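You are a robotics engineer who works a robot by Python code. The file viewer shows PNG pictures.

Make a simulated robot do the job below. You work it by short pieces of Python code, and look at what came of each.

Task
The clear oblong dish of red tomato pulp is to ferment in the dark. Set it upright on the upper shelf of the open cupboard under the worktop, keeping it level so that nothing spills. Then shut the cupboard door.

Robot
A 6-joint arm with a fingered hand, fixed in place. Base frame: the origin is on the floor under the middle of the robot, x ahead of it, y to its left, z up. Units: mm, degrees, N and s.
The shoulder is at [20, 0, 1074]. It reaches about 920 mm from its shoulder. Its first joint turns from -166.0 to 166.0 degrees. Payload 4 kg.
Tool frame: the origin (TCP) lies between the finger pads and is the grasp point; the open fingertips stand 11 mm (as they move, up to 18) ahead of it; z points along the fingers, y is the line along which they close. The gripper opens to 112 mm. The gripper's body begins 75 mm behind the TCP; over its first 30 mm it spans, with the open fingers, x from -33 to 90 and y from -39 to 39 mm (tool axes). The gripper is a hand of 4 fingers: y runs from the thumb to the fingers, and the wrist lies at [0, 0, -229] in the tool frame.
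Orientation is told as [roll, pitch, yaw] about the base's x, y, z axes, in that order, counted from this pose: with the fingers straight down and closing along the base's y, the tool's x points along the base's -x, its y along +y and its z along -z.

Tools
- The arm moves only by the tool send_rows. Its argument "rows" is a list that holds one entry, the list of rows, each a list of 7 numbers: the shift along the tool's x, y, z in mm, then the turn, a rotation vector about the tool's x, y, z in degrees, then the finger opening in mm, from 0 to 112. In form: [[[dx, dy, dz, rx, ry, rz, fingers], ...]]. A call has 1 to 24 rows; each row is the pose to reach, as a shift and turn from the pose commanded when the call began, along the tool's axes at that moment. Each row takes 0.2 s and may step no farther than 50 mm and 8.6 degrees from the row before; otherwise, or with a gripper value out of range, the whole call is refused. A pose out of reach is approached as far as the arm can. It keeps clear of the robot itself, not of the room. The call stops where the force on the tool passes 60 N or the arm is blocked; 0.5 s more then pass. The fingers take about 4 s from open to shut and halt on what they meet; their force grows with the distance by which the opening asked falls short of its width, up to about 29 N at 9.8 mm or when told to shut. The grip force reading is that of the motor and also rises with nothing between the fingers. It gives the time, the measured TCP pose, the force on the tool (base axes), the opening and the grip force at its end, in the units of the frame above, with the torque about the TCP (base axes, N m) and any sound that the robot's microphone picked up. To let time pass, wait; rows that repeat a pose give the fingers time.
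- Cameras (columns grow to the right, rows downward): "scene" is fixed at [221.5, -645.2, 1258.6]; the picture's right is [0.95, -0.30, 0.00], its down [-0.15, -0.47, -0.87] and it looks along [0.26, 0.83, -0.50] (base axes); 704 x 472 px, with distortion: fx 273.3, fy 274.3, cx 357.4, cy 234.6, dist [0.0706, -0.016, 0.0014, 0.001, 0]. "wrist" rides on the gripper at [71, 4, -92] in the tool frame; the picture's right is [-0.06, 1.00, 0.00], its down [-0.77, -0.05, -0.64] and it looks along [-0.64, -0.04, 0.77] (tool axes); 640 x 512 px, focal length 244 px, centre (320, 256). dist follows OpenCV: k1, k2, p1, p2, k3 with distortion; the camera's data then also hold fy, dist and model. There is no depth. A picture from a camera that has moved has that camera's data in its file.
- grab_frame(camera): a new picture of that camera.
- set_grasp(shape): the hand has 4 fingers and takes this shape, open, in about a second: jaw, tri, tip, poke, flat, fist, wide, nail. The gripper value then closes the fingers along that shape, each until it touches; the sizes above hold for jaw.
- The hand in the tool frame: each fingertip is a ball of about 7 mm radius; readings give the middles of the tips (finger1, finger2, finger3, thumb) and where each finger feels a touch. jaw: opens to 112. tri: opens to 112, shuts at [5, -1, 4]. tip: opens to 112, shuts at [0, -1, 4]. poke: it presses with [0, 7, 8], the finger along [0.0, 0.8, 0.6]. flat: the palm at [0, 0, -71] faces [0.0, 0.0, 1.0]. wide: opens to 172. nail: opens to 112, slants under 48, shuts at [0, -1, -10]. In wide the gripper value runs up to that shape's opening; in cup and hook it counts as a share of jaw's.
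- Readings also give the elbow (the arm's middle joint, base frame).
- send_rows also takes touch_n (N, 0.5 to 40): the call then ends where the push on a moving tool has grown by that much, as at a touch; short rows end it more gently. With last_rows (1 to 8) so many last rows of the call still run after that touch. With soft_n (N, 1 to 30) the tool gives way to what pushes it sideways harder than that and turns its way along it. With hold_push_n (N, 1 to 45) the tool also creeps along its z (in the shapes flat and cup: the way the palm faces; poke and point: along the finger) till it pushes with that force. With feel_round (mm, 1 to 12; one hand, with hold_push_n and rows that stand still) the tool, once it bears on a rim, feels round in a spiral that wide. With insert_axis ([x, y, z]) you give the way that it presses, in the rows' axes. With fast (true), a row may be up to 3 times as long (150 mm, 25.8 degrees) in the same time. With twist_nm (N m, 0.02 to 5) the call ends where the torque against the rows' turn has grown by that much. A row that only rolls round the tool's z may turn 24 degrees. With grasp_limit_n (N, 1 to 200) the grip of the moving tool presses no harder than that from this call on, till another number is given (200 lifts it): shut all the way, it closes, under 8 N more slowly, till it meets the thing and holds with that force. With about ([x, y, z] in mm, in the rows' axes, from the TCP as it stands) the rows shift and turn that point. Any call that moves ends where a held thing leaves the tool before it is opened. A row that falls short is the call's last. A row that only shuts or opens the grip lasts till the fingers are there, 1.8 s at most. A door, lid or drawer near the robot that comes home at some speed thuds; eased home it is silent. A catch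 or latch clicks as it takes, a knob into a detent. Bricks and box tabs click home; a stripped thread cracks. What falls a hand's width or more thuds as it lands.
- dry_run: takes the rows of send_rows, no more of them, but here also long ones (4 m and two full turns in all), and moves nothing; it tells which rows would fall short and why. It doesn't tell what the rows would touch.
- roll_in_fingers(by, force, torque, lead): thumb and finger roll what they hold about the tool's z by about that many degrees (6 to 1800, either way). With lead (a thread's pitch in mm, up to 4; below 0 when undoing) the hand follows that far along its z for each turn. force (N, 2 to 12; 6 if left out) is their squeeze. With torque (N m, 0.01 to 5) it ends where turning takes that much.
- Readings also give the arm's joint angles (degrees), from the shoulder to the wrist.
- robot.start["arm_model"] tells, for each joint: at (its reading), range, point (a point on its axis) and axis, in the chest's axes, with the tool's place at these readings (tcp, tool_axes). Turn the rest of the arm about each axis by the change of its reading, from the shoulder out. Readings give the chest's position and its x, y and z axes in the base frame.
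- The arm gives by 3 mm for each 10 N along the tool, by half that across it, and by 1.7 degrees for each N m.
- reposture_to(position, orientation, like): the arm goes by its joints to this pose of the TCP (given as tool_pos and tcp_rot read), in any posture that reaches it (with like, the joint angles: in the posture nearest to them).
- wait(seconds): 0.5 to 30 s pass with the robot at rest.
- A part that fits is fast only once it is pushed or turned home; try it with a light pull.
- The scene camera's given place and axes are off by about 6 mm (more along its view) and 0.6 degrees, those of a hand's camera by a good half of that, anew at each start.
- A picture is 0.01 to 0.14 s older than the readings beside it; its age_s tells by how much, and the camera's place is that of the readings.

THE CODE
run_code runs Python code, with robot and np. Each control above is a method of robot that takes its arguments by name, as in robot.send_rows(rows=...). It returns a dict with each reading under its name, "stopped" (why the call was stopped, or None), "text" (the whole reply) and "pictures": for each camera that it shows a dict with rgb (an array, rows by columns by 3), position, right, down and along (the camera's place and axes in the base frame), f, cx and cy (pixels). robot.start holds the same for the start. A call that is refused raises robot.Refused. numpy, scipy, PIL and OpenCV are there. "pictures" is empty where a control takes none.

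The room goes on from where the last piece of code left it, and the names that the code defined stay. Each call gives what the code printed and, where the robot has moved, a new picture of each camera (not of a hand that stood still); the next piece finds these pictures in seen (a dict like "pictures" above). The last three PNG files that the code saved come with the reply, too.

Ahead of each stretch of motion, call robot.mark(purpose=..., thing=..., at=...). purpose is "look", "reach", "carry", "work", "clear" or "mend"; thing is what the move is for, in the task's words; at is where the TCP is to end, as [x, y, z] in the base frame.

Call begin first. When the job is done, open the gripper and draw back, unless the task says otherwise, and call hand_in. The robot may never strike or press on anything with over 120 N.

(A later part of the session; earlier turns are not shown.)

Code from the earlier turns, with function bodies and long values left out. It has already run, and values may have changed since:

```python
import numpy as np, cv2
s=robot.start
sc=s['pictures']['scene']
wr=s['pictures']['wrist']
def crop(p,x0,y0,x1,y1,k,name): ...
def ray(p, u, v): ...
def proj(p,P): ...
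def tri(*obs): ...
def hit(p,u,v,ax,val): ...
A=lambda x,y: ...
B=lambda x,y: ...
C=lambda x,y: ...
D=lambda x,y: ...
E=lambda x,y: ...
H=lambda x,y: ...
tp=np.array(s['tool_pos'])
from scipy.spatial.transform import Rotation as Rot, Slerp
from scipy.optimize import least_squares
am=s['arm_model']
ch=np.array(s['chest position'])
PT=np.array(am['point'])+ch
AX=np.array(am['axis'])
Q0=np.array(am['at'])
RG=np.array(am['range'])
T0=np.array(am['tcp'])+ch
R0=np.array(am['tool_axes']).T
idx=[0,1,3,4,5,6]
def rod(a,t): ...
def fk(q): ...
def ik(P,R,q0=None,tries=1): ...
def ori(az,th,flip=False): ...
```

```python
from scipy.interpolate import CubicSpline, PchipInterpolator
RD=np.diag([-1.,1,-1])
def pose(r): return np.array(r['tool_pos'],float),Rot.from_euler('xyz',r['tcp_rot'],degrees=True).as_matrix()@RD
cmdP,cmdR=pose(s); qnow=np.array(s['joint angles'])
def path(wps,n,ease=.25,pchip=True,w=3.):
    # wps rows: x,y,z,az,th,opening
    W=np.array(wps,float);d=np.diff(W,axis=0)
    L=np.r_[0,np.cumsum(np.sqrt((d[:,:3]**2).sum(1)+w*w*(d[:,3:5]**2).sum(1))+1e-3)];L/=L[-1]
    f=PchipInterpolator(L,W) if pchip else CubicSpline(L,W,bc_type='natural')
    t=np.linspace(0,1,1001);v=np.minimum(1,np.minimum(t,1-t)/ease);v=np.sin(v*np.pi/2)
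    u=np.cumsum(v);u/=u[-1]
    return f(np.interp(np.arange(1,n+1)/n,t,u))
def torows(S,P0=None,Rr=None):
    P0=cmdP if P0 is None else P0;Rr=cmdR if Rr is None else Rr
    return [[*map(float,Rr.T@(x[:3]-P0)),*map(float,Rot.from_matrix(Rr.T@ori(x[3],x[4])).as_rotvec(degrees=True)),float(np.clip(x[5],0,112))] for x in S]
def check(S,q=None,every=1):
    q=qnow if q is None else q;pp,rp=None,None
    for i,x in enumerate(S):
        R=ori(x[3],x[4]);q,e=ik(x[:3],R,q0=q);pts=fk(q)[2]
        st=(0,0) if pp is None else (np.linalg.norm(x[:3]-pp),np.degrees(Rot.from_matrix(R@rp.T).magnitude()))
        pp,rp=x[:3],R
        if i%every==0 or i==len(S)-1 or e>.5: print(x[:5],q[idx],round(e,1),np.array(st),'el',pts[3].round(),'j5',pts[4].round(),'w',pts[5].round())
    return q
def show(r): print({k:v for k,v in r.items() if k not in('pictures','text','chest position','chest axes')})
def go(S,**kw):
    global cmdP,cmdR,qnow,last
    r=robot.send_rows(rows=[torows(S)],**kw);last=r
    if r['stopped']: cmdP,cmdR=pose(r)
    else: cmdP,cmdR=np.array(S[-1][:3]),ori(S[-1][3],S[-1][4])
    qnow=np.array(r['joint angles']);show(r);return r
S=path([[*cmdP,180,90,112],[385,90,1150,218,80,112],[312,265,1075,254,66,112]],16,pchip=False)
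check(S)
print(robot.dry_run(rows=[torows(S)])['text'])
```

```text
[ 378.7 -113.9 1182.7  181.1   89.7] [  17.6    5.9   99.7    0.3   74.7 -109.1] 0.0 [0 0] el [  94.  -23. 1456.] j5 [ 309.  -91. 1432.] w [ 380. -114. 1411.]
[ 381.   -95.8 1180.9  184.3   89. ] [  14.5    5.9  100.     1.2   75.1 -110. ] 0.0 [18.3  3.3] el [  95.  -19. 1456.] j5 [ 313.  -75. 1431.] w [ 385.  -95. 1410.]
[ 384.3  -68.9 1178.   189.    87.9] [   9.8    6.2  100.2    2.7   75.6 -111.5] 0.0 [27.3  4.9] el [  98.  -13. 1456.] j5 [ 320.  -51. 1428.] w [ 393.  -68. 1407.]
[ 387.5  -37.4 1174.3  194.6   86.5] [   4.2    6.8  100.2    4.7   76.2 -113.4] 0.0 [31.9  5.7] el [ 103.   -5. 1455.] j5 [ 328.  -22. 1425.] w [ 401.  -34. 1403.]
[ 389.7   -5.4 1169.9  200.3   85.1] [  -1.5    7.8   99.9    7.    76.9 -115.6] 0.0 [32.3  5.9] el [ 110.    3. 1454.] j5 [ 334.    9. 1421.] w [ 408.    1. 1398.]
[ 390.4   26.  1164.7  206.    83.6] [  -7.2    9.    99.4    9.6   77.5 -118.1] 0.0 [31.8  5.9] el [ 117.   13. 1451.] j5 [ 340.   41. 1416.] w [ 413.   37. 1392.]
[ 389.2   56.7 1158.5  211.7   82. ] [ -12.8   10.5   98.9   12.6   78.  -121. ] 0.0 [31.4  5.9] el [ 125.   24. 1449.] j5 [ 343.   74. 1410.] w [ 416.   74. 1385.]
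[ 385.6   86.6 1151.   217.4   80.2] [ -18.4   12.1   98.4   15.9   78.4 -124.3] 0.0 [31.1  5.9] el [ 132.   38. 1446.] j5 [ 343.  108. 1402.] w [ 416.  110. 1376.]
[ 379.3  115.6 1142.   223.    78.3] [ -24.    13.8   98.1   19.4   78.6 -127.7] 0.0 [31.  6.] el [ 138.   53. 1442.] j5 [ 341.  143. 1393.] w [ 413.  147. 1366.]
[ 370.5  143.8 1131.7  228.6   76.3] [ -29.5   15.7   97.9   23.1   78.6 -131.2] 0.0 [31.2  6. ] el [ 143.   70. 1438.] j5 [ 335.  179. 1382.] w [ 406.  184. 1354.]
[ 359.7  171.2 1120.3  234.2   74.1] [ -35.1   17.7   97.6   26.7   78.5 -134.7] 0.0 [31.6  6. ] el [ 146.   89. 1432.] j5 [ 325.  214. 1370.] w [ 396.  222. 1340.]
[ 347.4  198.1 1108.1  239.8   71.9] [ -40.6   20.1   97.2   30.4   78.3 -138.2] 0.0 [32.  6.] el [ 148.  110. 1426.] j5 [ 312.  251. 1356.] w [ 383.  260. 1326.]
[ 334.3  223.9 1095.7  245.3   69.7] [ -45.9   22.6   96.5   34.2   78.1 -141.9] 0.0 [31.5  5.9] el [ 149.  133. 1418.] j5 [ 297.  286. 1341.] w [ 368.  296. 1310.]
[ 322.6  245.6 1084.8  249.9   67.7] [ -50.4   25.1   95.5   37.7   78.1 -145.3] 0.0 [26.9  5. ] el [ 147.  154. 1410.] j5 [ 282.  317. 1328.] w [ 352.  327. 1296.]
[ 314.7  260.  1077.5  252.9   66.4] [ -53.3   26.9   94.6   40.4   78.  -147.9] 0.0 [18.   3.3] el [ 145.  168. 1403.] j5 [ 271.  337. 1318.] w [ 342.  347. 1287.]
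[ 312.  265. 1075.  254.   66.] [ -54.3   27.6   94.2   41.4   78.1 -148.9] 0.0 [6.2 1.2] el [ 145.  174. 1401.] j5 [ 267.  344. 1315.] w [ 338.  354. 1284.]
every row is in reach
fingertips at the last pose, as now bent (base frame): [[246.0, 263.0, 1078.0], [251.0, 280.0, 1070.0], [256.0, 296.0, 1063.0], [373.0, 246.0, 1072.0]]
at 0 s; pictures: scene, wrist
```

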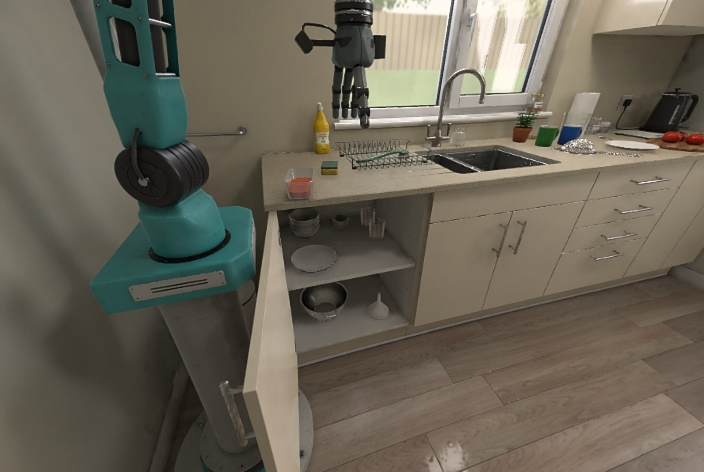

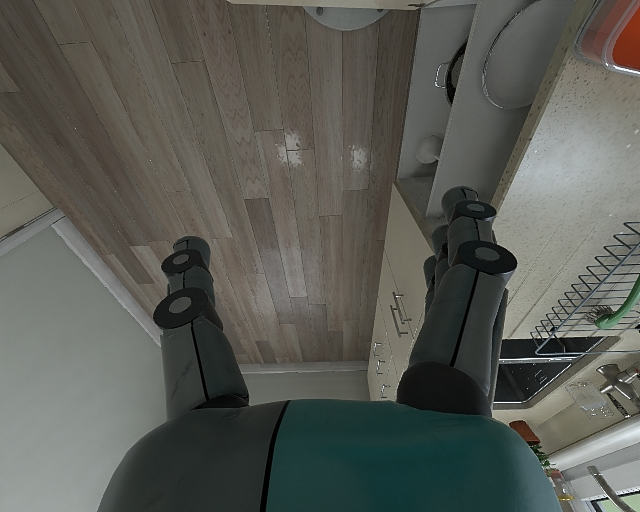

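```python
def boxd(p,lo,hi): return np.linalg.norm(np.maximum(0,np.maximum(np.array(lo)-p,p-np.array(hi))),axis=-1)
def clear(q):
    p,r,pts=fk(q);t=np.linspace(0,1,30)[:,None];o=[]
    for a,b in ((pts[1],pts[3]),(pts[3],pts[4]),(pts[4],pts[5])):
        L=a+(b-a)*t;o.append(min(boxd(L,[185,160,895],[2000,800,926]).min(),boxd(L,[200,195,870],[2000,800,926]).min()))
    L=pts[1]+(pts[3]-pts[1])*t;o.append(boxd(L,[165,-200,200],[215,200,892]).min())
    return np.array(o)
for th in (46,48,50,55):
  for x in (530,560):
    for az in (85,90,95,100):
        q,e=ik(np.array([x,312,592]),ori(az,th),q0=[-10,99,0,46,-42,20,31]);print(th,x,az,q[idx],round(e,1),clear(q))
th=48
S2=path([[307,248,965,254,th,0],[309,236,988,252,th,0],[335,130,992,232,th,0],[375,20,960,200,th,0],[410,-30,860,165,th,0],[470,0,720,120,th,0],[530,100,640,92,th,0]],30)
_=check(S2,q=[-56,45,0,95,46,74,-149])
```

```text
46 530 85 [-11.4  94.2  65.8 -41.9   3.6  25.5] 0.0 [116.9  70.  104.  145.8]
46 530 90 [-10.9  95.7  60.6 -43.8   9.7  24.1] 0.0 [113.   74.  108.1 139.6]
46 530 95 [-10.4  97.7  54.5 -46.   16.1  23.6] 0.0 [108.   77.5 112.2 131.8]
46 530 100 [-10.1 100.4  46.6 -49.   23.   24.3] 0.0 [102.2  81.2 116.  120.5]
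46 560 85 [-10.7  97.3  54.7 -42.7   9.8  30.3] 0.0 [107.6  74.8 108.3 133.2]
46 560 90 [-10.1  99.9  47.4 -45.5  16.6  30.2] 0.0 [103.3  80.3 114.2 122.8]
46 560 95 [ -9.6 103.8  36.7 -49.5  24.5  32.2] 0.0 [ 99.9  87.2 118.3 106.1]
46 560 100 [ -9.1 110.2  20.4 -55.8  33.3  38.3] 4.9 [103.9  98.2 117.9  78.1]
48 530 85 [-12.3  93.2  66.6 -39.8   4.   26.1] 0.0 [117.9  62.3  93.8 149.6]
48 530 90 [-11.7  94.6  61.8 -41.7  10.   24.3] 0.0 [113.6  66.3  97.8 143.9]
48 530 95 [-11.3  96.4  56.1 -43.8  16.1  23.3] 0.0 [108.1  69.7 101.7 136.7]
48 530 100 [-10.9  98.8  49.1 -46.5  22.7  23.3] 0.0 [101.6  73.  105.9 126.9]
48 560 85 [-11.5  96.3  55.8 -40.7  10.4  30.6] 0.0 [107.5  67.2  98.3 137.4]
48 560 90 [-10.9  98.6  49.1 -43.4  16.9  29.9] 0.0 [102.4  72.5 103.8 128. ]
48 560 95 [-10.4 102.   39.9 -46.9  24.2  30.9] 0.0 [ 97.2  78.6 109.3 113.9]
48 560 100 [ -9.7 109.7  20.4 -54.3  34.7  38.2] 1.9 [ 99.8  92.5 111.8  80.1]
50 530 85 [-13.2  92.2  67.3 -37.8   4.6  26.7] 0.0 [119.1  54.4  83.9 153.2]
50 530 90 [-12.6  93.6  62.8 -39.6  10.3  24.7] 0.0 [114.5  58.3  87.7 147.8]
50 530 95 [-12.1  95.3  57.5 -41.6  16.2  23.2] 0.0 [108.7  61.6  91.4 141.2]
50 530 100 [-11.8  97.4  51.1 -44.1  22.5  22.6] 0.0 [101.7  64.7  95.3 132.6]
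50 560 85 [-12.3  95.3  56.7 -38.7  11.   30.9] 0.0 [107.6  59.4  88.5 141.1]
50 560 90 [-11.7  97.4  50.5 -41.2  17.2  29.7] 0.0 [101.9  64.5  93.7 132.8]
50 560 95 [-11.2 100.4  42.4 -44.4  24.1  29.9] 0.0 [ 95.6  70.   99.7 120.4]
50 560 100 [-10.6 106.5  26.9 -50.5  33.5  34.6] 0.0 [ 92.8  80.9 104.   94.2]
55 530 85 [-15.4  90.2  68.4 -32.8   6.4  28.5] 0.0 [122.7  33.8  60.5 160.8]
55 530 90 [-14.8  91.4  64.6 -34.5  11.5  25.7] 0.0 [117.6  37.5  63.9 156.3]
55 530 95 [-14.4  92.8  60.2 -36.2  16.8  23.3] 0.0 [111.4  40.6  67.1 150.8]
55 530 100 [-14.   94.5  55.1 -38.2  22.3  21.5] 0.0 [104.   43.1  70.4 144.1]
55 560 85 [-14.5  93.2  58.2 -33.7  13.   31.8] 0.0 [108.8  39.   65.4 149.1]
55 560 90 [-13.9  95.   53.1 -36.   18.5  29.7] 0.0 [102.2  43.6  69.8 142.2]
55 560 95 [-13.4  97.2  46.8 -38.6  24.4  28.4] 0.0 [ 94.3  48.3  74.7 133.1]
55 560 100 [-12.9 100.5  38.2 -42.1  31.3  28.6] 0.0 [ 85.6  54.2  80.4 119.4]
[307.2 246.6 968.9 253.8  48. ] [ -57.    45.7   93.4   53.7   76.1 -155.5] 0.0 [0 0] el [ 186.  256. 1318.] j5 [ 281.  402. 1174.] w [ 350.  394. 1139.]
[307.9 242.2 980.5 253.1  48. ] [ -56.8   44.9   93.    57.3   77.1 -158.9] 0.0 [12.4  0.7] el [ 185.  252. 1323.] j5 [ 283.  401. 1182.] w [ 353.  389. 1150.]
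[309.5 233.4 988.3 251.5  48. ] [ -55.7   43.8   93.6   58.4   77.6 -159.7] 0.0 [11.9  1.5] el [ 187.  245. 1328.] j5 [ 288.  393. 1188.] w [ 358.  379. 1158.]
[312.8 217.4 989.8 248.8  48. ] [ -53.2   42.4   95.8   55.    77.3 -156. ] 0.0 [16.4  2.7] el [ 194.  233. 1335.] j5 [ 300.  374. 1193.] w [ 368.  360. 1160.]
[318.3 193.5 991.  244.6  48. ] [ -49.4   40.8   98.5   50.9   76.9 -151.7] 0.0 [24.5  4.2] el [ 204.  215. 1343.] j5 [ 318.  347. 1198.] w [ 384.  332. 1161.]
[325.6 164.1 991.7 239.1  48. ] [ -44.3   39.3  100.9   47.3   76.5 -147.7] 0.0 [30.3  5.5] el [ 217.  193. 1350.] j5 [ 340.  313. 1202.] w [ 404.  296. 1162.]
[333.7 134.5 992.  233.   48. ] [ -38.8   38.5  102.3   44.8   76.5 -144.6] 0.0 [30.7  6.1] el [ 232.  171. 1354.] j5 [ 364.  277. 1205.] w [ 426.  257. 1162.]
[341.9 107.5 990.5 226.7  48. ] [ -33.4   38.3  102.6   42.7   76.9 -141.9] 0.0 [28.2  6.3] el [ 246.  149. 1355.] j5 [ 388.  243. 1205.] w [ 447.  219. 1160.]
[350.7  80.2 985.3 219.8  48. ] [ -27.6   38.8  102.4   40.    77.2 -138.4] 0.0 [29.2  6.9] el [ 262.  127. 1353.] j5 [ 412.  205. 1202.] w [ 468.  178. 1155.]
[359.9  54.6 977.3 212.6  48. ] [ -21.7   39.9  101.4   36.7   77.7 -134.2] 0.0 [28.4  7.2] el [ 279.  103. 1348.] j5 [ 436.  166. 1196.] w [ 489.  137. 1147.]
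[368.9  32.5 967.6 205.3  48. ] [ -16.1   41.4   99.9   32.5   78.5 -128.8] 0.0 [25.7  7.3] el [ 294.   80. 1340.] j5 [ 456.  127. 1189.] w [ 507.   98. 1138.]
[377.2  15.8 956.7 198.   48. ] [ -11.    43.    98.2   26.4   79.5 -121.3] 0.0 [21.6  7.3] el [ 307.   56. 1332.] j5 [ 474.   89. 1181.] w [ 523.   63. 1127.]
[384.8   0.7 940.  190.5  48. ] [  -5.8   45.2   96.7   17.9   79.6 -111.2] 0.0 [23.8  7.5] el [ 321.   31. 1321.] j5 [ 488.   48. 1168.] w [ 535.   29. 1110.]
[392.  -13.1 917.7 182.9  48. ] [ -0.6  48.   95.    8.2  78.8 -99.8] 0.0 [27.2  7.6] el [ 334.    4. 1306.] j5 [ 499.    5. 1149.] w [ 545.   -5. 1088.]
[399.3 -23.8 892.8 175.3  48. ] [  4.2  51.5  93.   -1.5  77.5 -88.1] 0.0 [28.1  7.6] el [ 347.  -23. 1286.] j5 [ 507.  -35. 1126.] w [ 552.  -36. 1063.]
[407.  -29.5 868.2 167.7  48. ] [  8.3  55.1  90.6 -11.1  75.9 -76.2] 0.0 [26.5  7.6] el [ 357.  -48. 1265.] j5 [ 512.  -71. 1101.] w [ 557.  -62. 1038.]
[415.6 -29.6 845.3 160.1  48. ] [ 11.5  58.7  88.1 -20.4  73.8 -64.1] 0.0 [24.4  7.6] el [ 365.  -70. 1243.] j5 [ 515. -100. 1076.] w [ 560.  -82. 1015.]
[424.7 -27.2 821.5 152.4  48. ] [ 14.2  62.5  85.6 -28.3  70.9 -53. ] 0.0 [25.6  7.7] el [ 371.  -88. 1220.] j5 [ 516. -125. 1049.] w [560. -98. 991.]
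[434.3 -23.2 797.  144.7  48. ] [ 16.3  66.2  83.3 -34.2  67.2 -43.5] 0.0 [26.5  7.7] el [ 376. -103. 1196.] j5 [ 516. -144. 1022.] w [ 559. -112.  967.]
[444.3 -17.6 772.8 137.1  48. ] [ 17.9  69.7  81.4 -38.4  62.9 -35.6] 0.0 [26.8  7.6] el [ 379. -115. 1174.] j5 [ 514. -159.  996.] w [ 556. -122.  943.]
[454.7 -10.9 749.6 129.7  48. ] [ 19.   72.8  79.8 -41.2  58.2 -29. ] 0.0 [26.3  7.4] el [ 382. -124. 1153.] j5 [ 510. -168.  971.] w [ 552. -129.  920.]
[465.4  -3.3 728.2 122.7  48. ] [ 19.7  75.6  78.5 -43.1  53.3 -23.4] 0.0 [25.1  7. ] el [ 383. -129. 1134.] j5 [ 507. -174.  949.] w [ 548. -132.  898.]
[476.6   6.  709.  116.3  48. ] [ 19.9  78.   77.5 -44.2  48.4 -18.4] 0.0 [24.1  6.5] el [ 385. -131. 1118.] j5 [ 504. -174.  930.] w [ 544. -131.  879.]
[488.   20.9 691.4 110.2  48. ] [ 19.2  80.1  76.9 -44.9  43.  -13.7] 0.0 [25.7  6. ] el [ 388. -127. 1103.] j5 [ 503. -167.  912.] w [ 541. -123.  861.]
[499.1  39.3 675.8 104.9  48. ] [ 17.9  81.9  76.6 -45.2  37.5  -9.4] 0.0 [26.5  5.4] el [ 391. -119. 1091.] j5 [ 502. -155.  897.] w [ 538. -109.  846.]
[509.3  58.3 662.9 100.3  48. ] [ 16.2  83.4  76.3 -45.3  32.6  -5.4] 0.0 [25.2  4.6] el [ 395. -108. 1081.] j5 [ 503. -140.  884.] w [537. -92. 833.]
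[518.   75.5 652.8  96.7  48. ] [ 14.6  84.6  75.9 -45.2  28.5  -2. ] 0.0 [21.7  3.6] el [ 398.  -98. 1073.] j5 [ 504. -125.  874.] w [536. -77. 823.]
[524.5  88.8 645.6  94.1  48. ] [ 13.2  85.5  75.5 -45.   25.5   0.6] 0.0 [16.5  2.6] el [ 400.  -88. 1067.] j5 [ 506. -113.  867.] w [535. -64. 816.]
[528.6  97.2 641.4  92.5  48. ] [ 12.3  86.   75.2 -44.9  23.7   2.2] 0.0 [10.2  1.6] el [ 401.  -83. 1063.] j5 [ 506. -105.  863.] w [535. -56. 811.]
[530. 100. 640.  92.  48.] [ 12.   86.2  75.  -44.9  23.1   2.8] 0.0 [3.4 0.5] el [ 402.  -81. 1062.] j5 [ 507. -103.  862.] w [535. -53. 810.]
at 0 s; pictures: none, as the robot has not moved
```

```python
robot.mark(purpose="reach",thing="clear oblong dish of tomato pulp",at=[307,248,965])
r1=go(S)
w1=r1['pictures']['wrist'];s1=r1['pictures']['scene']
print({k:v for k,v in w1.items() if k!='rgb'})
crop(w1,200,100,440,380,4,'a.png')
crop(s1,220,0,400,220,5,'b.png')
```

```text
{'stopped': None, 't': 3.7, 'tool_pos': [310.6, 264.2, 1074.2], 'tcp_rot': [-0.1, 24.0, 74.1], 'contact_force': [-0.3, 0.1, 0.3], 'torque': [0.02, -0.03, 0.02], 'opening': 111.9, 'gripper_force': 0.0, 'shape': 'jaw', 'fingertips': [[19.5, 62.1, 4.5], [0.2, 61.8, 4.4], [-19.0, 61.5, 5.5], [0.2, -63.7, 3.4]], 'joint angles': [-54.4, 27.5, 0.0, 94.4, 41.2, 77.8, -148.6], 'elbow': [141.9, 173.5, 1402.7], "joints allow a turn about the tool's z of": [320.0, -20.0]}
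Traceback (most recent call last):
  File "code8", line 4, in <module>
    w1=r1['pictures']['wrist'];s1=r1['pictures']['scene']
       ~~~~~~~~~~~~~~^^^^^^^^^
KeyError: 'wrist'
at 4 s; pictures: scene, wrist
```

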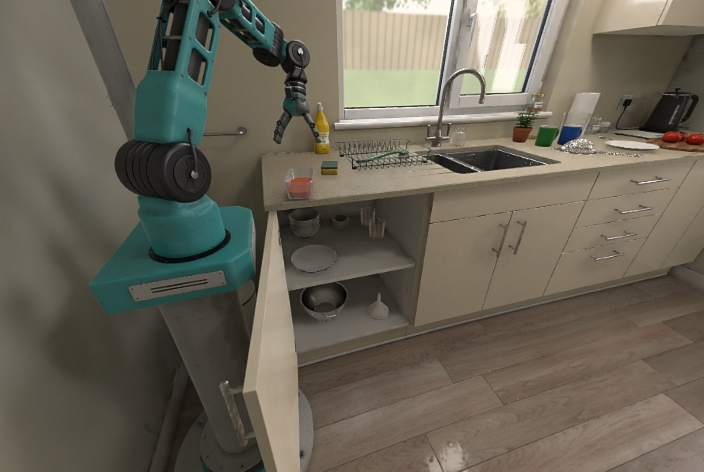

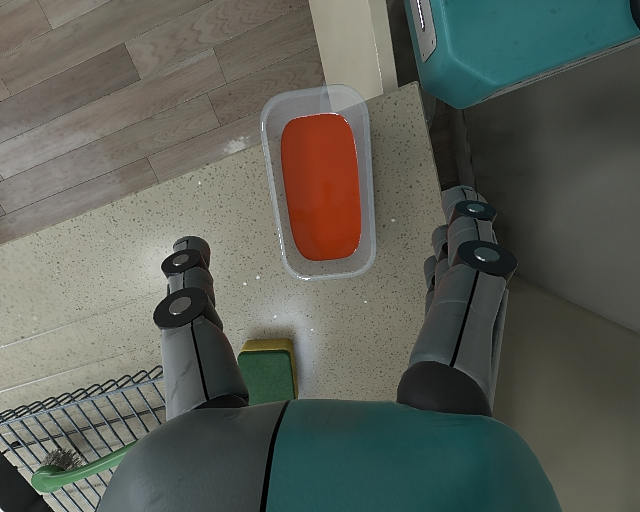

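```python
w1=seen['wrist'];s1=seen['scene']
print({k:v for k,v in w1.items() if k!='rgb'})
crop(w1,230,60,450,300,4,'a.png')
crop(s1,220,0,400,220,5,'b.png')
```

```text
{'position': array([ 299.5,  240.9, 1187.2]), 'right': array([-0.9,  0.3, -0. ]), 'down': array([0.3, 0.9, 0.3]), 'along': array([ 0.1,  0.3, -1. ]), 'f': 243.7, 'cx': 320.0, 'cy': 256.0, 'age_s': 0.019}
at 4 s; pictures: a.png, b.png
```

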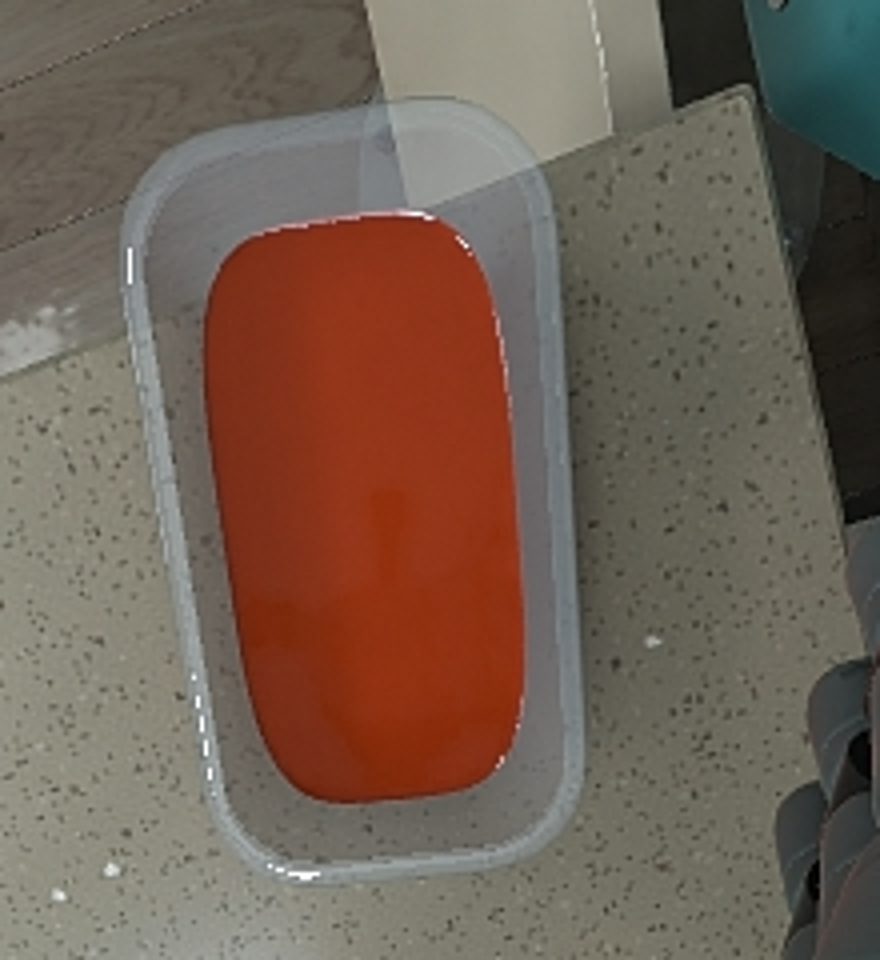

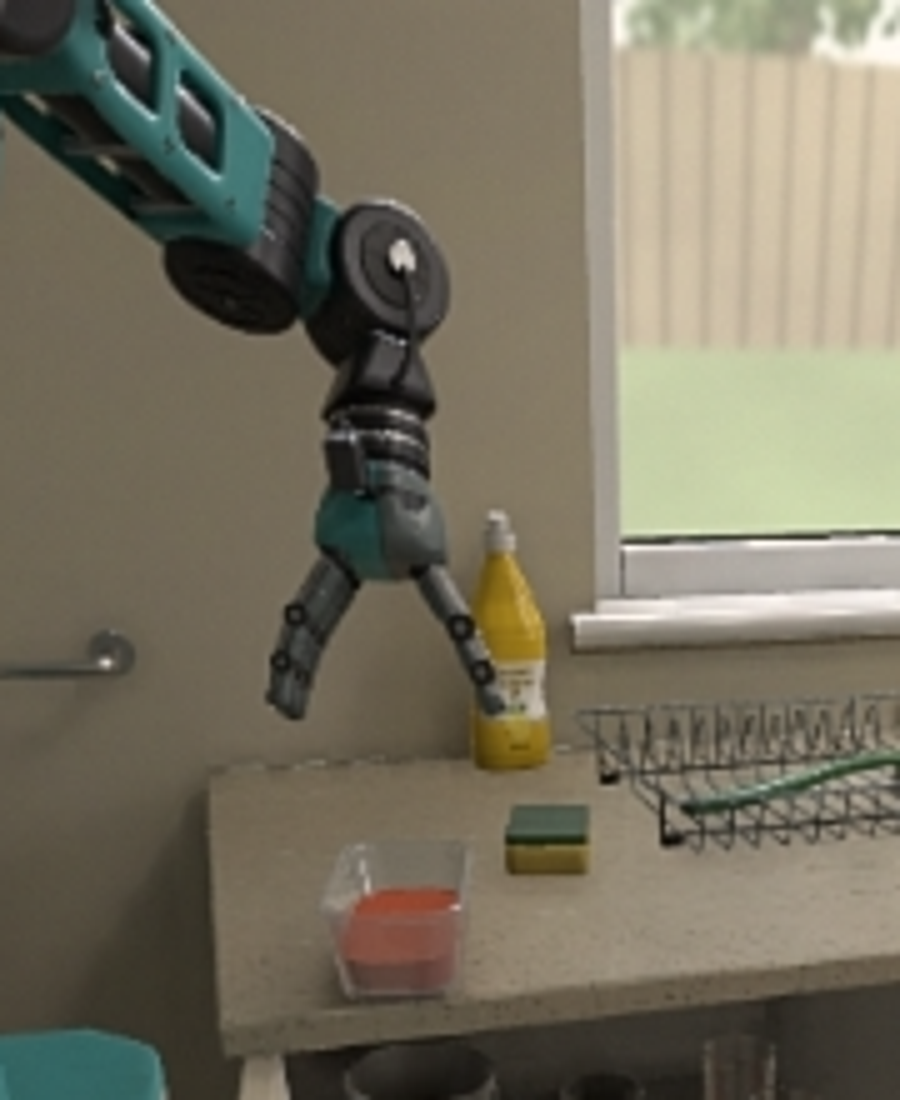

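```python
F=lambda x,y:(w1,230+x/4,60+y/4)
G=lambda x,y:(s1,220+x/5,y/5)
print('corner',tri(F(750,88),A(140,305)))
for z in (920,925,930): print(z,hit(*F(750,88),2,z),hit(*F(0,380),2,z),hit(w1,0,245,2,z),hit(*F(845,525),2,z),'|',hit(*C(765,210),2,z),hit(*C(480,850),2,z))
rim1=[(122,250),(135,380),(165,560),(195,740),(212,820),(250,868),(310,885),(420,878),(500,866),(560,830),(585,770),(580,600),(570,400),(557,220),(535,155),(490,110),(430,96),(330,108),(230,125),(170,150),(133,195)]
rim0=[(1040,310),(970,293),(915,275),(890,240),(893,190),(930,115),(1000,10)]
def sd(P,cx,cy,a,L,W,r):
    a=np.radians(a);d=P[:,:2]-[cx,cy];u=np.abs(d@[np.cos(a),np.sin(a)])-(L/2-r);v=np.abs(d@[-np.sin(a),np.cos(a)])-(W/2-r)
    return np.hypot(np.maximum(u,0),np.maximum(v,0))+np.minimum(np.maximum(u,v),0)-r
def hit2(p,u,v,ax,val):
    o,d=ray(p,u,v);return o+d*(val-o[ax])/d[ax]
for z in (975,980,985,990,995):
    P=np.array([hit2(*F(*q),2,z) for q in rim1]);o=least_squares(lambda x:sd(P,*x),[305,240,74,150,85,20])
    P0=np.array([hit2(*C(*q),2,z) for q in rim0])
    Ps=np.array([hit2(*B(*q),2,z) for q in [(350,345),(380,157),(195,240),(532,250)]])
    print(z,o.x,np.std(o.fun).round(2),sd(P0,*o.x),sd(Ps,*o.x))
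pul=[(204,330),(215,480),(240,640),(265,750),(320,800),(420,797),(490,775),(522,700),(520,520),(503,340),(470,245),(420,212),(330,218),(250,237),(215,275)]
for z in (945,950,955,960):
    P=np.array([hit2(*F(*q),2,z) for q in pul]);o=least_squares(lambda x:sd(P,*x),[305,240,74,150,85,20]);print('pulp',z,o.x)
P,R=pose(r1)
for f in r1['fingertips']:
    X=P+R@np.array(f);print((proj(s1,X)-[220,0])*5)
pts=fk(qnow)[2];print([(proj(s1,pts[i])-[220,0])*5 for i in (3,4,5)])
```

```text
corner (array([185.6, 178.8, 917.3]), [2.4, 2.4])
920 [189.2 179.4 920. ] [384.  178.6 920. ] [682.2 177.8 920. ] [188.3 284.6 920. ] | [325.  163.8 920. ] [528.6 167.2 920. ]
925 [191.3 180.5 925. ] [382.4 179.7 925. ] [675. 179. 925.] [190.4 283.8 925. ] | [324.8 159.8 925. ] [525.5 163.2 925. ]
930 [193.3 181.7 930. ] [380.8 180.9 930. ] [667.9 180.2 930. ] [192.5 282.9 930. ] | [324.5 155.9 930. ] [522.4 159.2 930. ]
975 [305.6 244.8  77.3 156.3  86.8  25.5] 0.27 [ 6.3  6.2 10.6 14.9 16.8 16.5 16.4] [-21.5  35.9   8.1  -0.6]
980 [305.5 244.7  77.3 152.6  84.8  24.9] 0.26 [ 8.   8.9 15.4 20.6 22.9 22.6 22.4] [-5.1 20.2  6.1  1.8]
985 [305.3 244.6  77.3 148.9  82.8  24.3] 0.25 [ 9.6 12.5 20.6 26.4 29.1 28.8 28.4] [11.2  4.5  4.   4.2]
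990 [305.2 244.5  77.3 145.2  80.7  23.7] 0.25 [11.3 16.8 26.1 32.4 35.2 35.  34.5] [ 27.6 -11.2   2.    6.6]
995 [305.1 244.4  77.3 141.5  78.7  23.1] 0.24 [13.8 21.6 31.7 38.4 41.4 41.2 40.5] [ 43.9 -26.8   0.    9. ]
pulp 945 [305.5 244.9  76.9 136.1  69.5  25.5]
pulp 950 [305.4 244.8  76.9 133.3  68.1  25. ]
pulp 955 [305.3 244.7  76.9 130.5  66.6  24.4]
pulp 960 [305.2 244.6  76.9 127.7  65.2  23.9]
[282.4 725.3]
[291.3 732.2]
[299.8 740.8]
[492.5 730.6]
[array([-91.3, -47.3]), array([244.4, 258.3]), array([374.7, 327.8])]
at 4 s; pictures: none, as the robot has not moved
```

```python
crop(w1,150,220,240,310,8,'a.png');crop(w1,410,170,520,300,8,'b.png');crop(s1,265,105,335,155,14,'c.png')
```

```text
at 4 s; pictures: a.png, b.png, c.png
```

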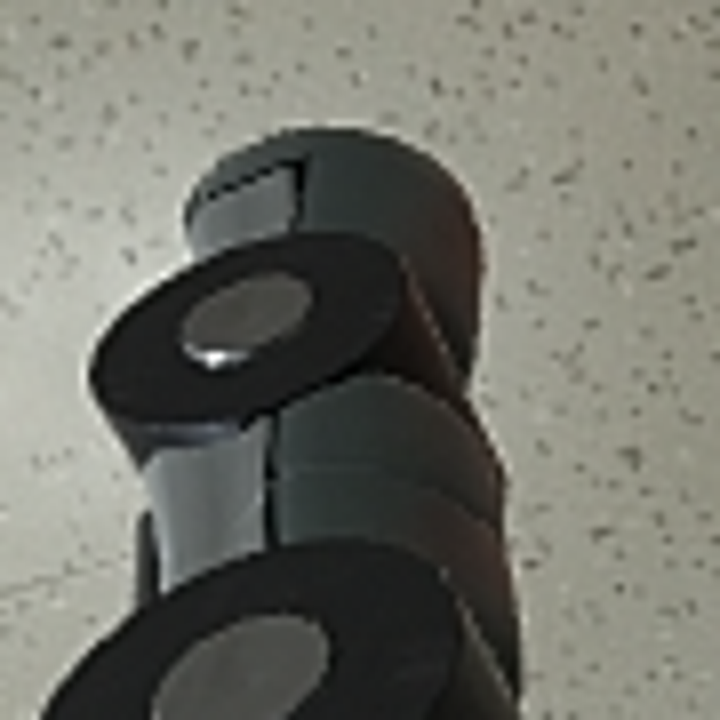

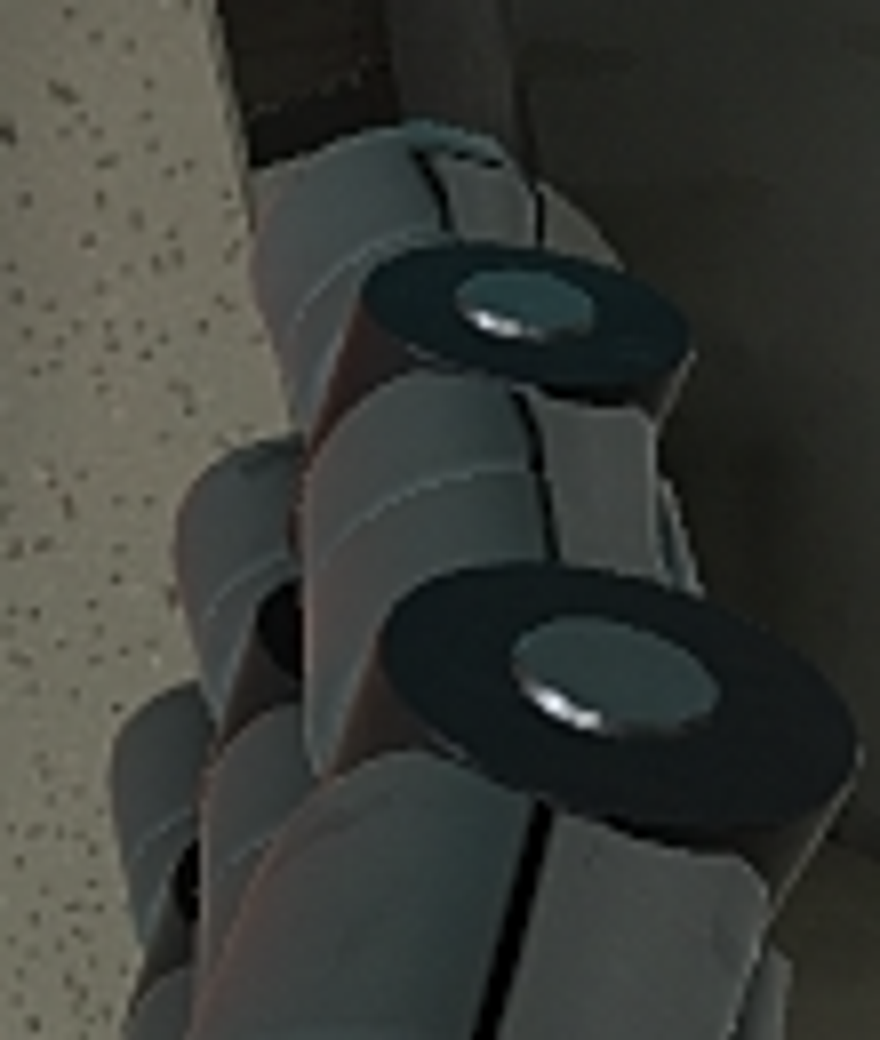

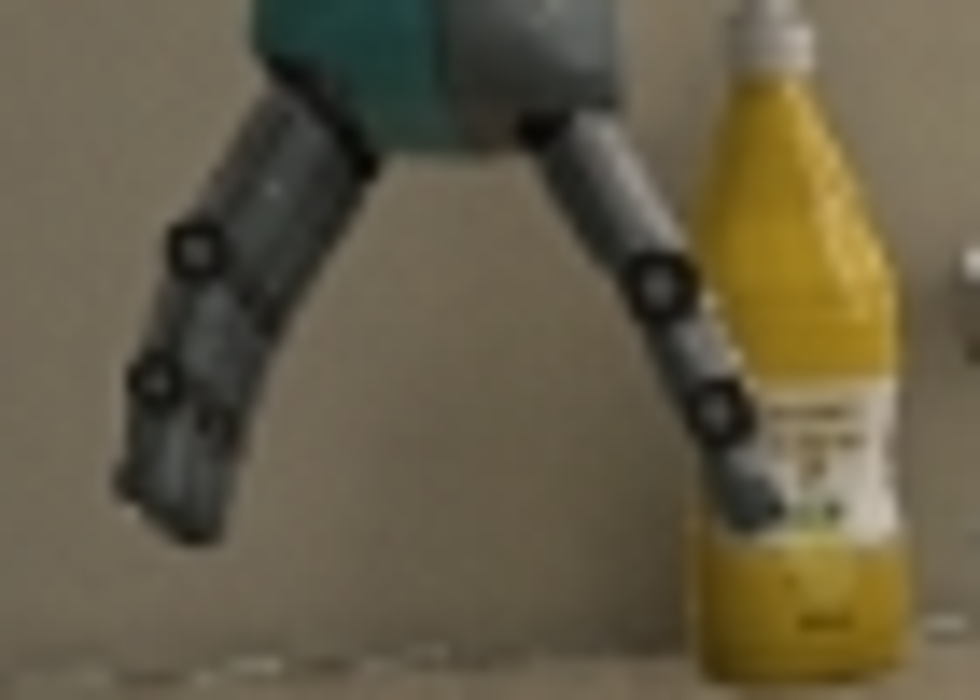

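```python
def adj(p,x,R=np.eye(3)):
    q=dict(p);M=Rot.from_rotvec(R@np.radians(x[3:6])).as_matrix()
    q['position']=p['position']+R@x[:3]
    for k in('right','down','along'):q[k]=M@p[k]
    return q
Pa,Ra=pose(s);Pb,Rb=pose(r1);ft=np.array(s['fingertips'])
def lineres(p,u,v,P,d):
    o,r=ray(p,u,v);n=np.cross(np.array(P)-o,d);n/=np.linalg.norm(n);return (r@n)*p['f']
def res(x):
    cs,cw=x[:6],x[6:12];a=adj(sc,cs);w0=adj(wr,cw,Ra);wb=adj(w1,cw,Rb)
    cor=x[12:15];yaw=np.radians(x[15]);ex=np.array([np.cos(yaw),np.sin(yaw),0]);ey=np.array([-ex[1],ex[0],0]);dish=x[16:22];zr=x[22];sh=x[23:26];fl=x[26:29]
    r=[*cs[:3]/6,*cs[3:]/.6,*cw[:3]/3.5,*cw[3:]/.35]
    for i,q in enumerate([(389,808),(454,806),(517,803),(593,868)]): r+=list((proj(a,Pa+Ra@ft[i])-H(*q)[1:])/.8)
    for i,q in [(0,(275.4,139.1)),(2,(278.9,142.1)),(3,(318.6,140.9))]: r+=list((proj(a,Pb+Rb@ft[i])-q)/.7)
    for i,q in enumerate([(458.7,200.6),(446.9,238),(436.9,267.5),(191.9,251.3)]): r+=list((proj(wb,Pb+Rb@ft[i])-q)/2.5)
    for q in [(143,305),(500,262),(870,220)]: r.append(lineres(a,*A(*q)[1:],cor,ex)/.7)
    for q in [(765,210),(480,850)]: r.append(lineres(w0,*C(*q)[1:],cor,ex)/1.5)
    for q in [F(740,88)[1:],F(0,380)[1:],(0,245)]: r.append(lineres(wb,*q,cor,ex)/1)
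    for q in [F(755,95)[1:],F(845,525)[1:]]: r.append(lineres(wb,*q,cor,ey)/1)
    for q in [(137,300),(127,105)]: r.append(lineres(a,*A(*q)[1:],cor,ey)/.7)
    r+=list(sd(np.array([hit2(wb,*F(*q)[1:],2,zr) for q in rim1]),*dish)/.7)
    r+=list(sd(np.array([hit2(w0,*C(*q)[1:],2,zr) for q in rim0]),*dish)/1)
    r+=list(sd(np.array([hit2(a,*B(*q)[1:],2,zr) for q in [(350,345),(380,157),(195,240),(532,250)]]),*dish)/[8,8,2.5,2.5])
    r+=list(proj(a,sh)-A(738,535)[1:])+list(proj(w0,sh)-C(188,868)[1:])+list(proj(a,fl)-A(712,772)[1:])+list(proj(w0,fl)-C(75,712)[1:])
    r+=[lineres(a,*A(235,632)[1:],sh,ex),lineres(w0,*C(400,10)[1:],sh,ex)]
    return np.array(r)
o=least_squares(res,np.r_[np.zeros(12),185,175,910,0,305,245,77,150,85,25,975,756,230,540,756,225,190],diff_step=None)
np.set_printoptions(precision=2)
X=o.x;print(X[:6],X[6:12],'\ncorner',X[12:16],'\ndish',X[16:23],'\nshelf',X[23:26],'floor',X[26:29]);print(o.fun.round(1))
print(np.sqrt(np.diag(np.linalg.inv(o.jac.T@o.jac))))
a=adj(sc,X[:6]);wb=adj(w1,X[6:12],Rb);w0=adj(wr,X[6:12],Ra)
print('bottom',[hit(a,*B(*q)[1:],2,X[14]) for q in [(235,535),(480,532)]])
print('pulp front',hit(a,*B(350,455)[1:],1,176),'back',hit(a,*B(390,272)[1:],1,314))
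print('worktop lower',hit(a,*A(143,327)[1:],1,X[13]),hit(a,*A(812,250)[1:],1,X[13]),hit(w0,*C(605,418)[1:],1,X[13]))
```

```text
[-0.74  0.9  -6.51 -0.69 -0.17  0.02] [2.58 1.35 1.08 0.05 0.38 0.13] 
corner [180.72 171.52 906.44  -0.15] 
dish [303.8  240.88  77.15 163.92  91.06  26.99 964.83] 
shelf [768.75 231.71 521.41] floor [770.76 222.59 157.76]
[-0.1  0.2 -1.1 -1.1 -0.3  0.   0.7  0.4  0.3  0.1  1.1  0.4 -0.1 -0.2 -0.  -0.2  0.1  0.7 -0.1  0.1  0.5 -0.1  0.5  0.2 -0.6 -0.6  0.3  0.1  0.  -0.2 -0.3
 -0.7 -0.1  0.3  1.3  0.   0.3 -0.9 -1.4  0.2  0.1  0.3 -0.3 -0.2  0.5  0.4 -0.7  0.4  0.1 -0.3 -0.2  0.8 -0.3  0.4 -0.6  0.  -0.4  0.4  0.5 -0.5 -0.2  0.3
 -0.1  0.2 -0.5 -0.1  0.4  0.3  0.1 -0.5 -0.2  0.2  0.3  0.5 -1.2  0.8  0.2  0.1  0.2 -0.   0.  -0.2  0.4 -0.1  0.  -0.3  0.1 -0. ]
[ 3.03  4.37  2.11  0.17  0.22  0.2   0.89  0.85  0.9   0.22  0.24  0.2   1.23  1.22  1.91  0.26  0.69  0.85  0.32  1.18  0.76  1.04  1.53  7.3   7.33  9.26
 10.2  11.38 19.72]
bottom [array([259. , 196.3, 906.4]), array([321.4, 180.3, 906.4])]
pulp front [289.3 176.  933.3] back [318.3 314.  934.9]
worktop lower [182.8 171.5 885.3] [766.  171.5 882.6] [376.2 171.5 881.2]
at 4 s; pictures: none, as the robot has not moved
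```

```python
def intool(p,P,R):
    q=dict(p);q['position']=R.T@(p['position']-P)
    for k in('right','down','along'):q[k]=R.T@p[k]
    return q
wt=intool(wb,Pb,Rb);st=intool(a,Pb,Rb)
for n,uv,x,q in [('thDIP',(180.9,259.75),11,(718,412)),('thPIP',(180.2,305.5),12,(660,287)),('f1DIP',(475.6,207.9),28.5,(155,382)),('f1PIP',(486.9,254.4),29,(195,250))]:
    print(n,hit(wt,*uv,0,x),hit(st,265+q[0]/14,105+q[1]/14,0,x),tri((wt,*uv),(st,265+q[0]/14,105+q[1]/14)))
print('thumb inner',[hit(wt,*q,0,0) for q in [(210.6,253),(209,270),(213,282),(215,305),(223,322),(248,392)]])
print('f1 inner',[hit(wt,*q,0,17) for q in [(441.5,200),(448,222),(448,245),(449,265),(433,300),(410,365)]])
print('f3 inner',[hit(wt,*q,0,-21) for q in [(423.5,267),(427.5,287),(425.5,298)]])
st0=intool(a,Pa,Ra)
print('hand',[hit(st0,*H(*q)[1:],1,0) for q in [(105,275),(185,378),(165,165),(740,248),(735,410),(385,100),(650,100),(365,420),(660,420),(520,472)]])
```

```text
thDIP [ 11.  -55.8 -15.9] [ 11.  -59.5 -11.8] (array([  8.1, -58.9, -12.4]), [0.3, 0.3])
thPIP [ 12.  -44.2 -40.9] [ 12.  -47.8 -37.4] (array([  8.6, -47.1, -38.2]), [0.2, 0.2])
f1DIP [ 28.5  55.3 -17.6] [ 28.5  57.9 -12.6] (array([ 25.9,  58.4, -13.2]), [0.1, 0.1])
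f1PIP [ 29.   46.1 -42.5] [ 29.   48.  -39.3] (array([ 26.7,  48.5, -39.8]), [0.1, 0.1])
thumb inner [array([  0. , -53.6,   2. ]), array([  0. , -49.9, -10.6]), array([  0. , -45.3, -18.5]), array([  0. , -40.1, -31.2]), array([  0. , -34.4, -39.2]), array([  0. , -19.6, -63.2])]
f1 inner [array([17. , 57.5, 10.9]), array([17. , 53. , -7.8]), array([ 17. ,  47.2, -22.6]), array([ 17. ,  43.4, -33. ]), array([ 17. ,  33.4, -47. ]), array([ 17. ,  22. , -65.2])]
f3 inner [array([-21. ,  55.8,   7.2]), array([-21. ,  53.1,  -7.5]), array([-21. ,  49.8, -14.5])]
hand [array([  93. ,    0. , -108.4]), array([ 77.5,   0. , -90.9]), array([  78.1,    0. , -127.4]), array([ -54.9,    0. , -118.1]), array([-55.8,   0. , -87.4]), array([  29.4,    0. , -140.4]), array([ -31.5,    0. , -143.2]), array([ 36.5,   0. , -84.1]), array([-36.5,   0. , -85.2]), array([ -1.1,   0. , -74.6])]
at 4 s; pictures: none, as the robot has not moved
```

```python
def torows(S,P0=None,Rr=None):
    P0=cmdP if P0 is None else P0;Rr=cmdR if Rr is None else Rr
    return [[*map(float,Rr.T@(x[:3]-P0)),*map(float,Rot.from_matrix(Rr.T@ori(x[3],x[4])).as_rotvec(degrees=True)),float(np.clip(x[5],0,172))] for x in np.array(S)]
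np.set_printoptions(precision=1)
TH=47.5;AZ=257.1
u=np.array([np.cos(np.radians(AZ)),np.sin(np.radians(AZ)),0])
Gp=np.array([303.8,240.9,953])+6*u+[1,.5,.5];print(Gp)
S=path([[*cmdP,254,66,172],[*(Gp-12*u+[0,0,50]),256.5,54,155],[*Gp,AZ,TH,140]],9,ease=.35)
q=check(S)
print(ik(Gp+[0,-5,25],ori(255,TH),q0=q))
```

```text
[303.5 235.6 953.5]
[ 311.6  263.9 1070.7  254.2   65.2] [ -54.5   28.2   94.3   42.3   77.9 -149.6] 0.0 [0 0] el [ 146.  177. 1398.] j5 [ 267.  347. 1309.] w [ 338.  356. 1278.]
[ 310.5  260.9 1059.   254.8   63. ] [ -55.1   29.9   94.8   44.2   77.3 -151.1] 0.0 [12.2  2.2] el [ 150.  186. 1392.] j5 [ 267.  354. 1295.] w [ 338.  361. 1263.]
[ 309.   256.8 1042.5  255.4   60.1] [ -55.7   32.3   95.5   46.    76.5 -152.4] 0.0 [17.1  3. ] el [ 155.  198. 1382.] j5 [ 268.  363. 1274.] w [ 338.  367. 1241.]
[ 307.6  252.4 1024.6  256.    57.2] [ -56.2   34.9   96.3   47.2   75.5 -153.1] 0.0 [18.4  3. ] el [ 161.  211. 1371.] j5 [ 268.  371. 1252.] w [ 338.  373. 1217.]
[ 306.3  248.  1006.5  256.4   54.4] [ -56.6   37.4   97.    47.7   74.5 -153. ] 0.0 [18.6  2.8] el [ 167.  223. 1359.] j5 [ 269.  378. 1229.] w [ 338.  377. 1193.]
[305.2 243.6 988.2 256.8  51.9] [ -56.9   40.1   97.6   47.9   73.5 -152.6] 0.0 [18.9  2.6] el [ 173.  234. 1347.] j5 [ 270.  383. 1207.] w [ 338.  381. 1168.]
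[304.3 239.5 970.7 257.   49.6] [ -57.    42.6   98.    47.7   72.6 -151.8] 0.0 [18.   2.3] el [ 178.  244. 1335.] j5 [ 272.  387. 1185.] w [ 338.  384. 1145.]
[303.7 236.6 958.1 257.1  48. ] [ -57.1   44.4   98.2   47.5   71.9 -151.2] 0.0 [13.   1.5] el [ 183.  251. 1325.] j5 [ 273.  390. 1170.] w [ 338.  386. 1128.]
[303.5 235.6 953.5 257.1  47.5] [ -57.1   45.1   98.3   47.4   71.7 -150.9] 0.0 [4.7 0.5] el [ 184.  254. 1322.] j5 [ 273.  391. 1164.] w [ 338.  386. 1122.]
(array([ -56.7,   43.2,    0. ,   97.2,   53.3,   74.7, -155.9]), np.float64(1.2206721288087615e-11))
at 4 s; pictures: none, as the robot has not moved
```

```python
robot.mark(purpose="reach",thing="clear oblong dish of tomato pulp",at=[float(v) for v in Gp])
r=robot.set_grasp(shape='wide');show(r)
r2=go(S)
```

```text
{'stopped': None, 't': 4.6, 'tool_pos': [310.8, 264.4, 1074.4], 'tcp_rot': [-0.1, 24.0, 74.0], 'contact_force': [-0.2, -0.2, 0.8], 'torque': [-0.01, 0.0, 0.03], 'opening': 170.8, 'gripper_force': 0.1, 'shape': 'wide', 'fingertips': [[19.7, 90.4, -15.2], [-0.2, 91.0, -15.6], [-19.3, 91.9, -14.3], [0.2, -92.3, -18.8]], 'joint angles': [-54.4, 27.5, 0.0, 94.4, 41.2, 77.9, -148.6], 'elbow': [144.8, 170.3, 1401.7]}
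{'stopped': None, 't': 6.9, 'tool_pos': [303.2, 234.3, 951.7], 'tcp_rot': [0.3, 42.4, 77.1], 'contact_force': [-0.5, 0.5, -0.1], 'torque': [0.01, -0.01, 0.0], 'opening': 138.3, 'gripper_force': 0.1, 'shape': 'wide', 'fingertips': [[19.4, 77.0, -4.3], [0.1, 77.1, -4.8], [-19.9, 77.1, -4.9], [0.0, -77.1, -6.3]], 'joint angles': [-56.9, 45.0, 0.0, 98.4, 46.8, 71.8, -150.5], 'elbow': [182.8, 251.5, 1324.0], "joints allow a turn about the tool's z of": [320.0, -20.0]}
at 7 s; pictures: scene, wrist
```

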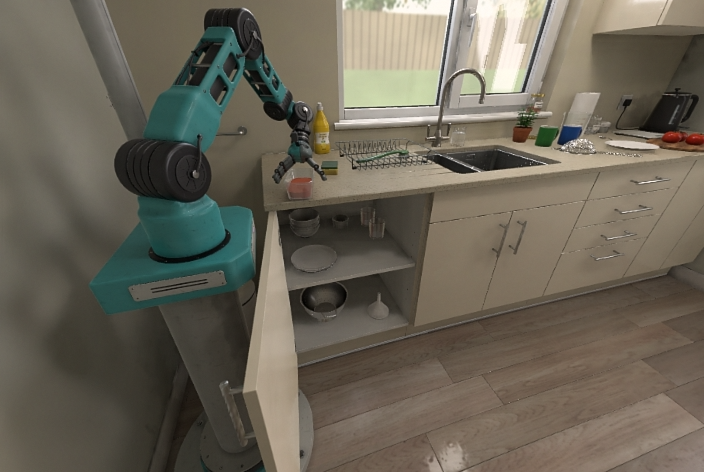

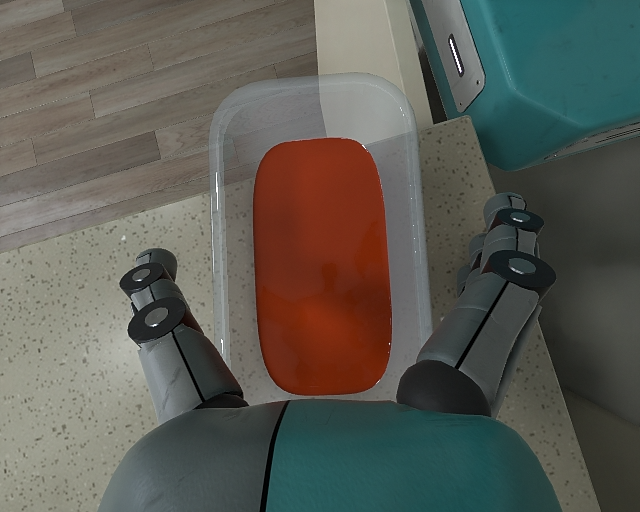

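```python
w2=seen['wrist'];s2=seen['scene'];Pc,Rc=pose(r2)
wc=adj(w2,X[6:12],Rc)
rim2=[(209.5,150),(211,250),(214,330),(214,115),(232,92),(270,79),(320,74),(360,72),(395,84),(414,115),(422,190),(432,320)]
for z in (961,963,965,967,969):
    P=np.array([hit2(wc,*q,2,z) for q in rim2]);P1=np.array([hit2(wb,*F(*q)[1:],2,z) for q in rim1])
    o=least_squares(lambda x:sd(np.r_[P,P1],*x),X[16:22]);print(z,o.x,np.std(o.fun).round(2),o.fun[:12])
print(tri((wc,470,115),(wb,*F(750,86)[1:])))
wt2=intool(wc,Pc,Rc)
print([hit(wt2,*uv,0,x) for uv,x in [((142,275),9),((156,317),9.5),((519,217),26.5),((522,265),27)]])
crop(s2,255,120,345,210,10,'a.png')
crop(s2,180,0,330,150,6,'b.png')
```

```text
961 [303.6 239.7  77.2 168.9  94.4  28.2] 1.67 [0.8 1.6 1.4 2.2 2.7 2.3 2.6 2.4 2.9 1.3 1.3 1.3]
963 [303.6 239.9  77.2 167.   93.2  27.8] 1.34 [0.5 1.3 1.1 1.7 2.2 1.8 2.2 1.9 2.4 1.  1.1 1.1]
965 [303.6 240.1  77.2 165.   92.   27.3] 1.02 [0.2 1.  0.8 1.2 1.7 1.3 1.7 1.4 1.9 0.6 0.8 0.9]
967 [303.6 240.4  77.2 163.1  90.7  26.8] 0.71 [-0.1  0.7  0.5  0.8  1.1  0.9  1.2  1.   1.4  0.3  0.6  0.6]
969 [303.6 240.6  77.2 161.2  89.5  26.3] 0.43 [-0.3  0.4  0.1  0.3  0.6  0.4  0.8  0.5  0.9 -0.1  0.3  0.4]
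(array([182.7, 172.7, 910.4]), [0.1, 0.1])
[array([  9. , -70.8, -21.8]), array([  9.5, -52.9, -43.8]), array([ 26.5,  71.5, -21.2]), array([ 27. ,  57.4, -45.3])]
at 7 s; pictures: a.png, b.png
```

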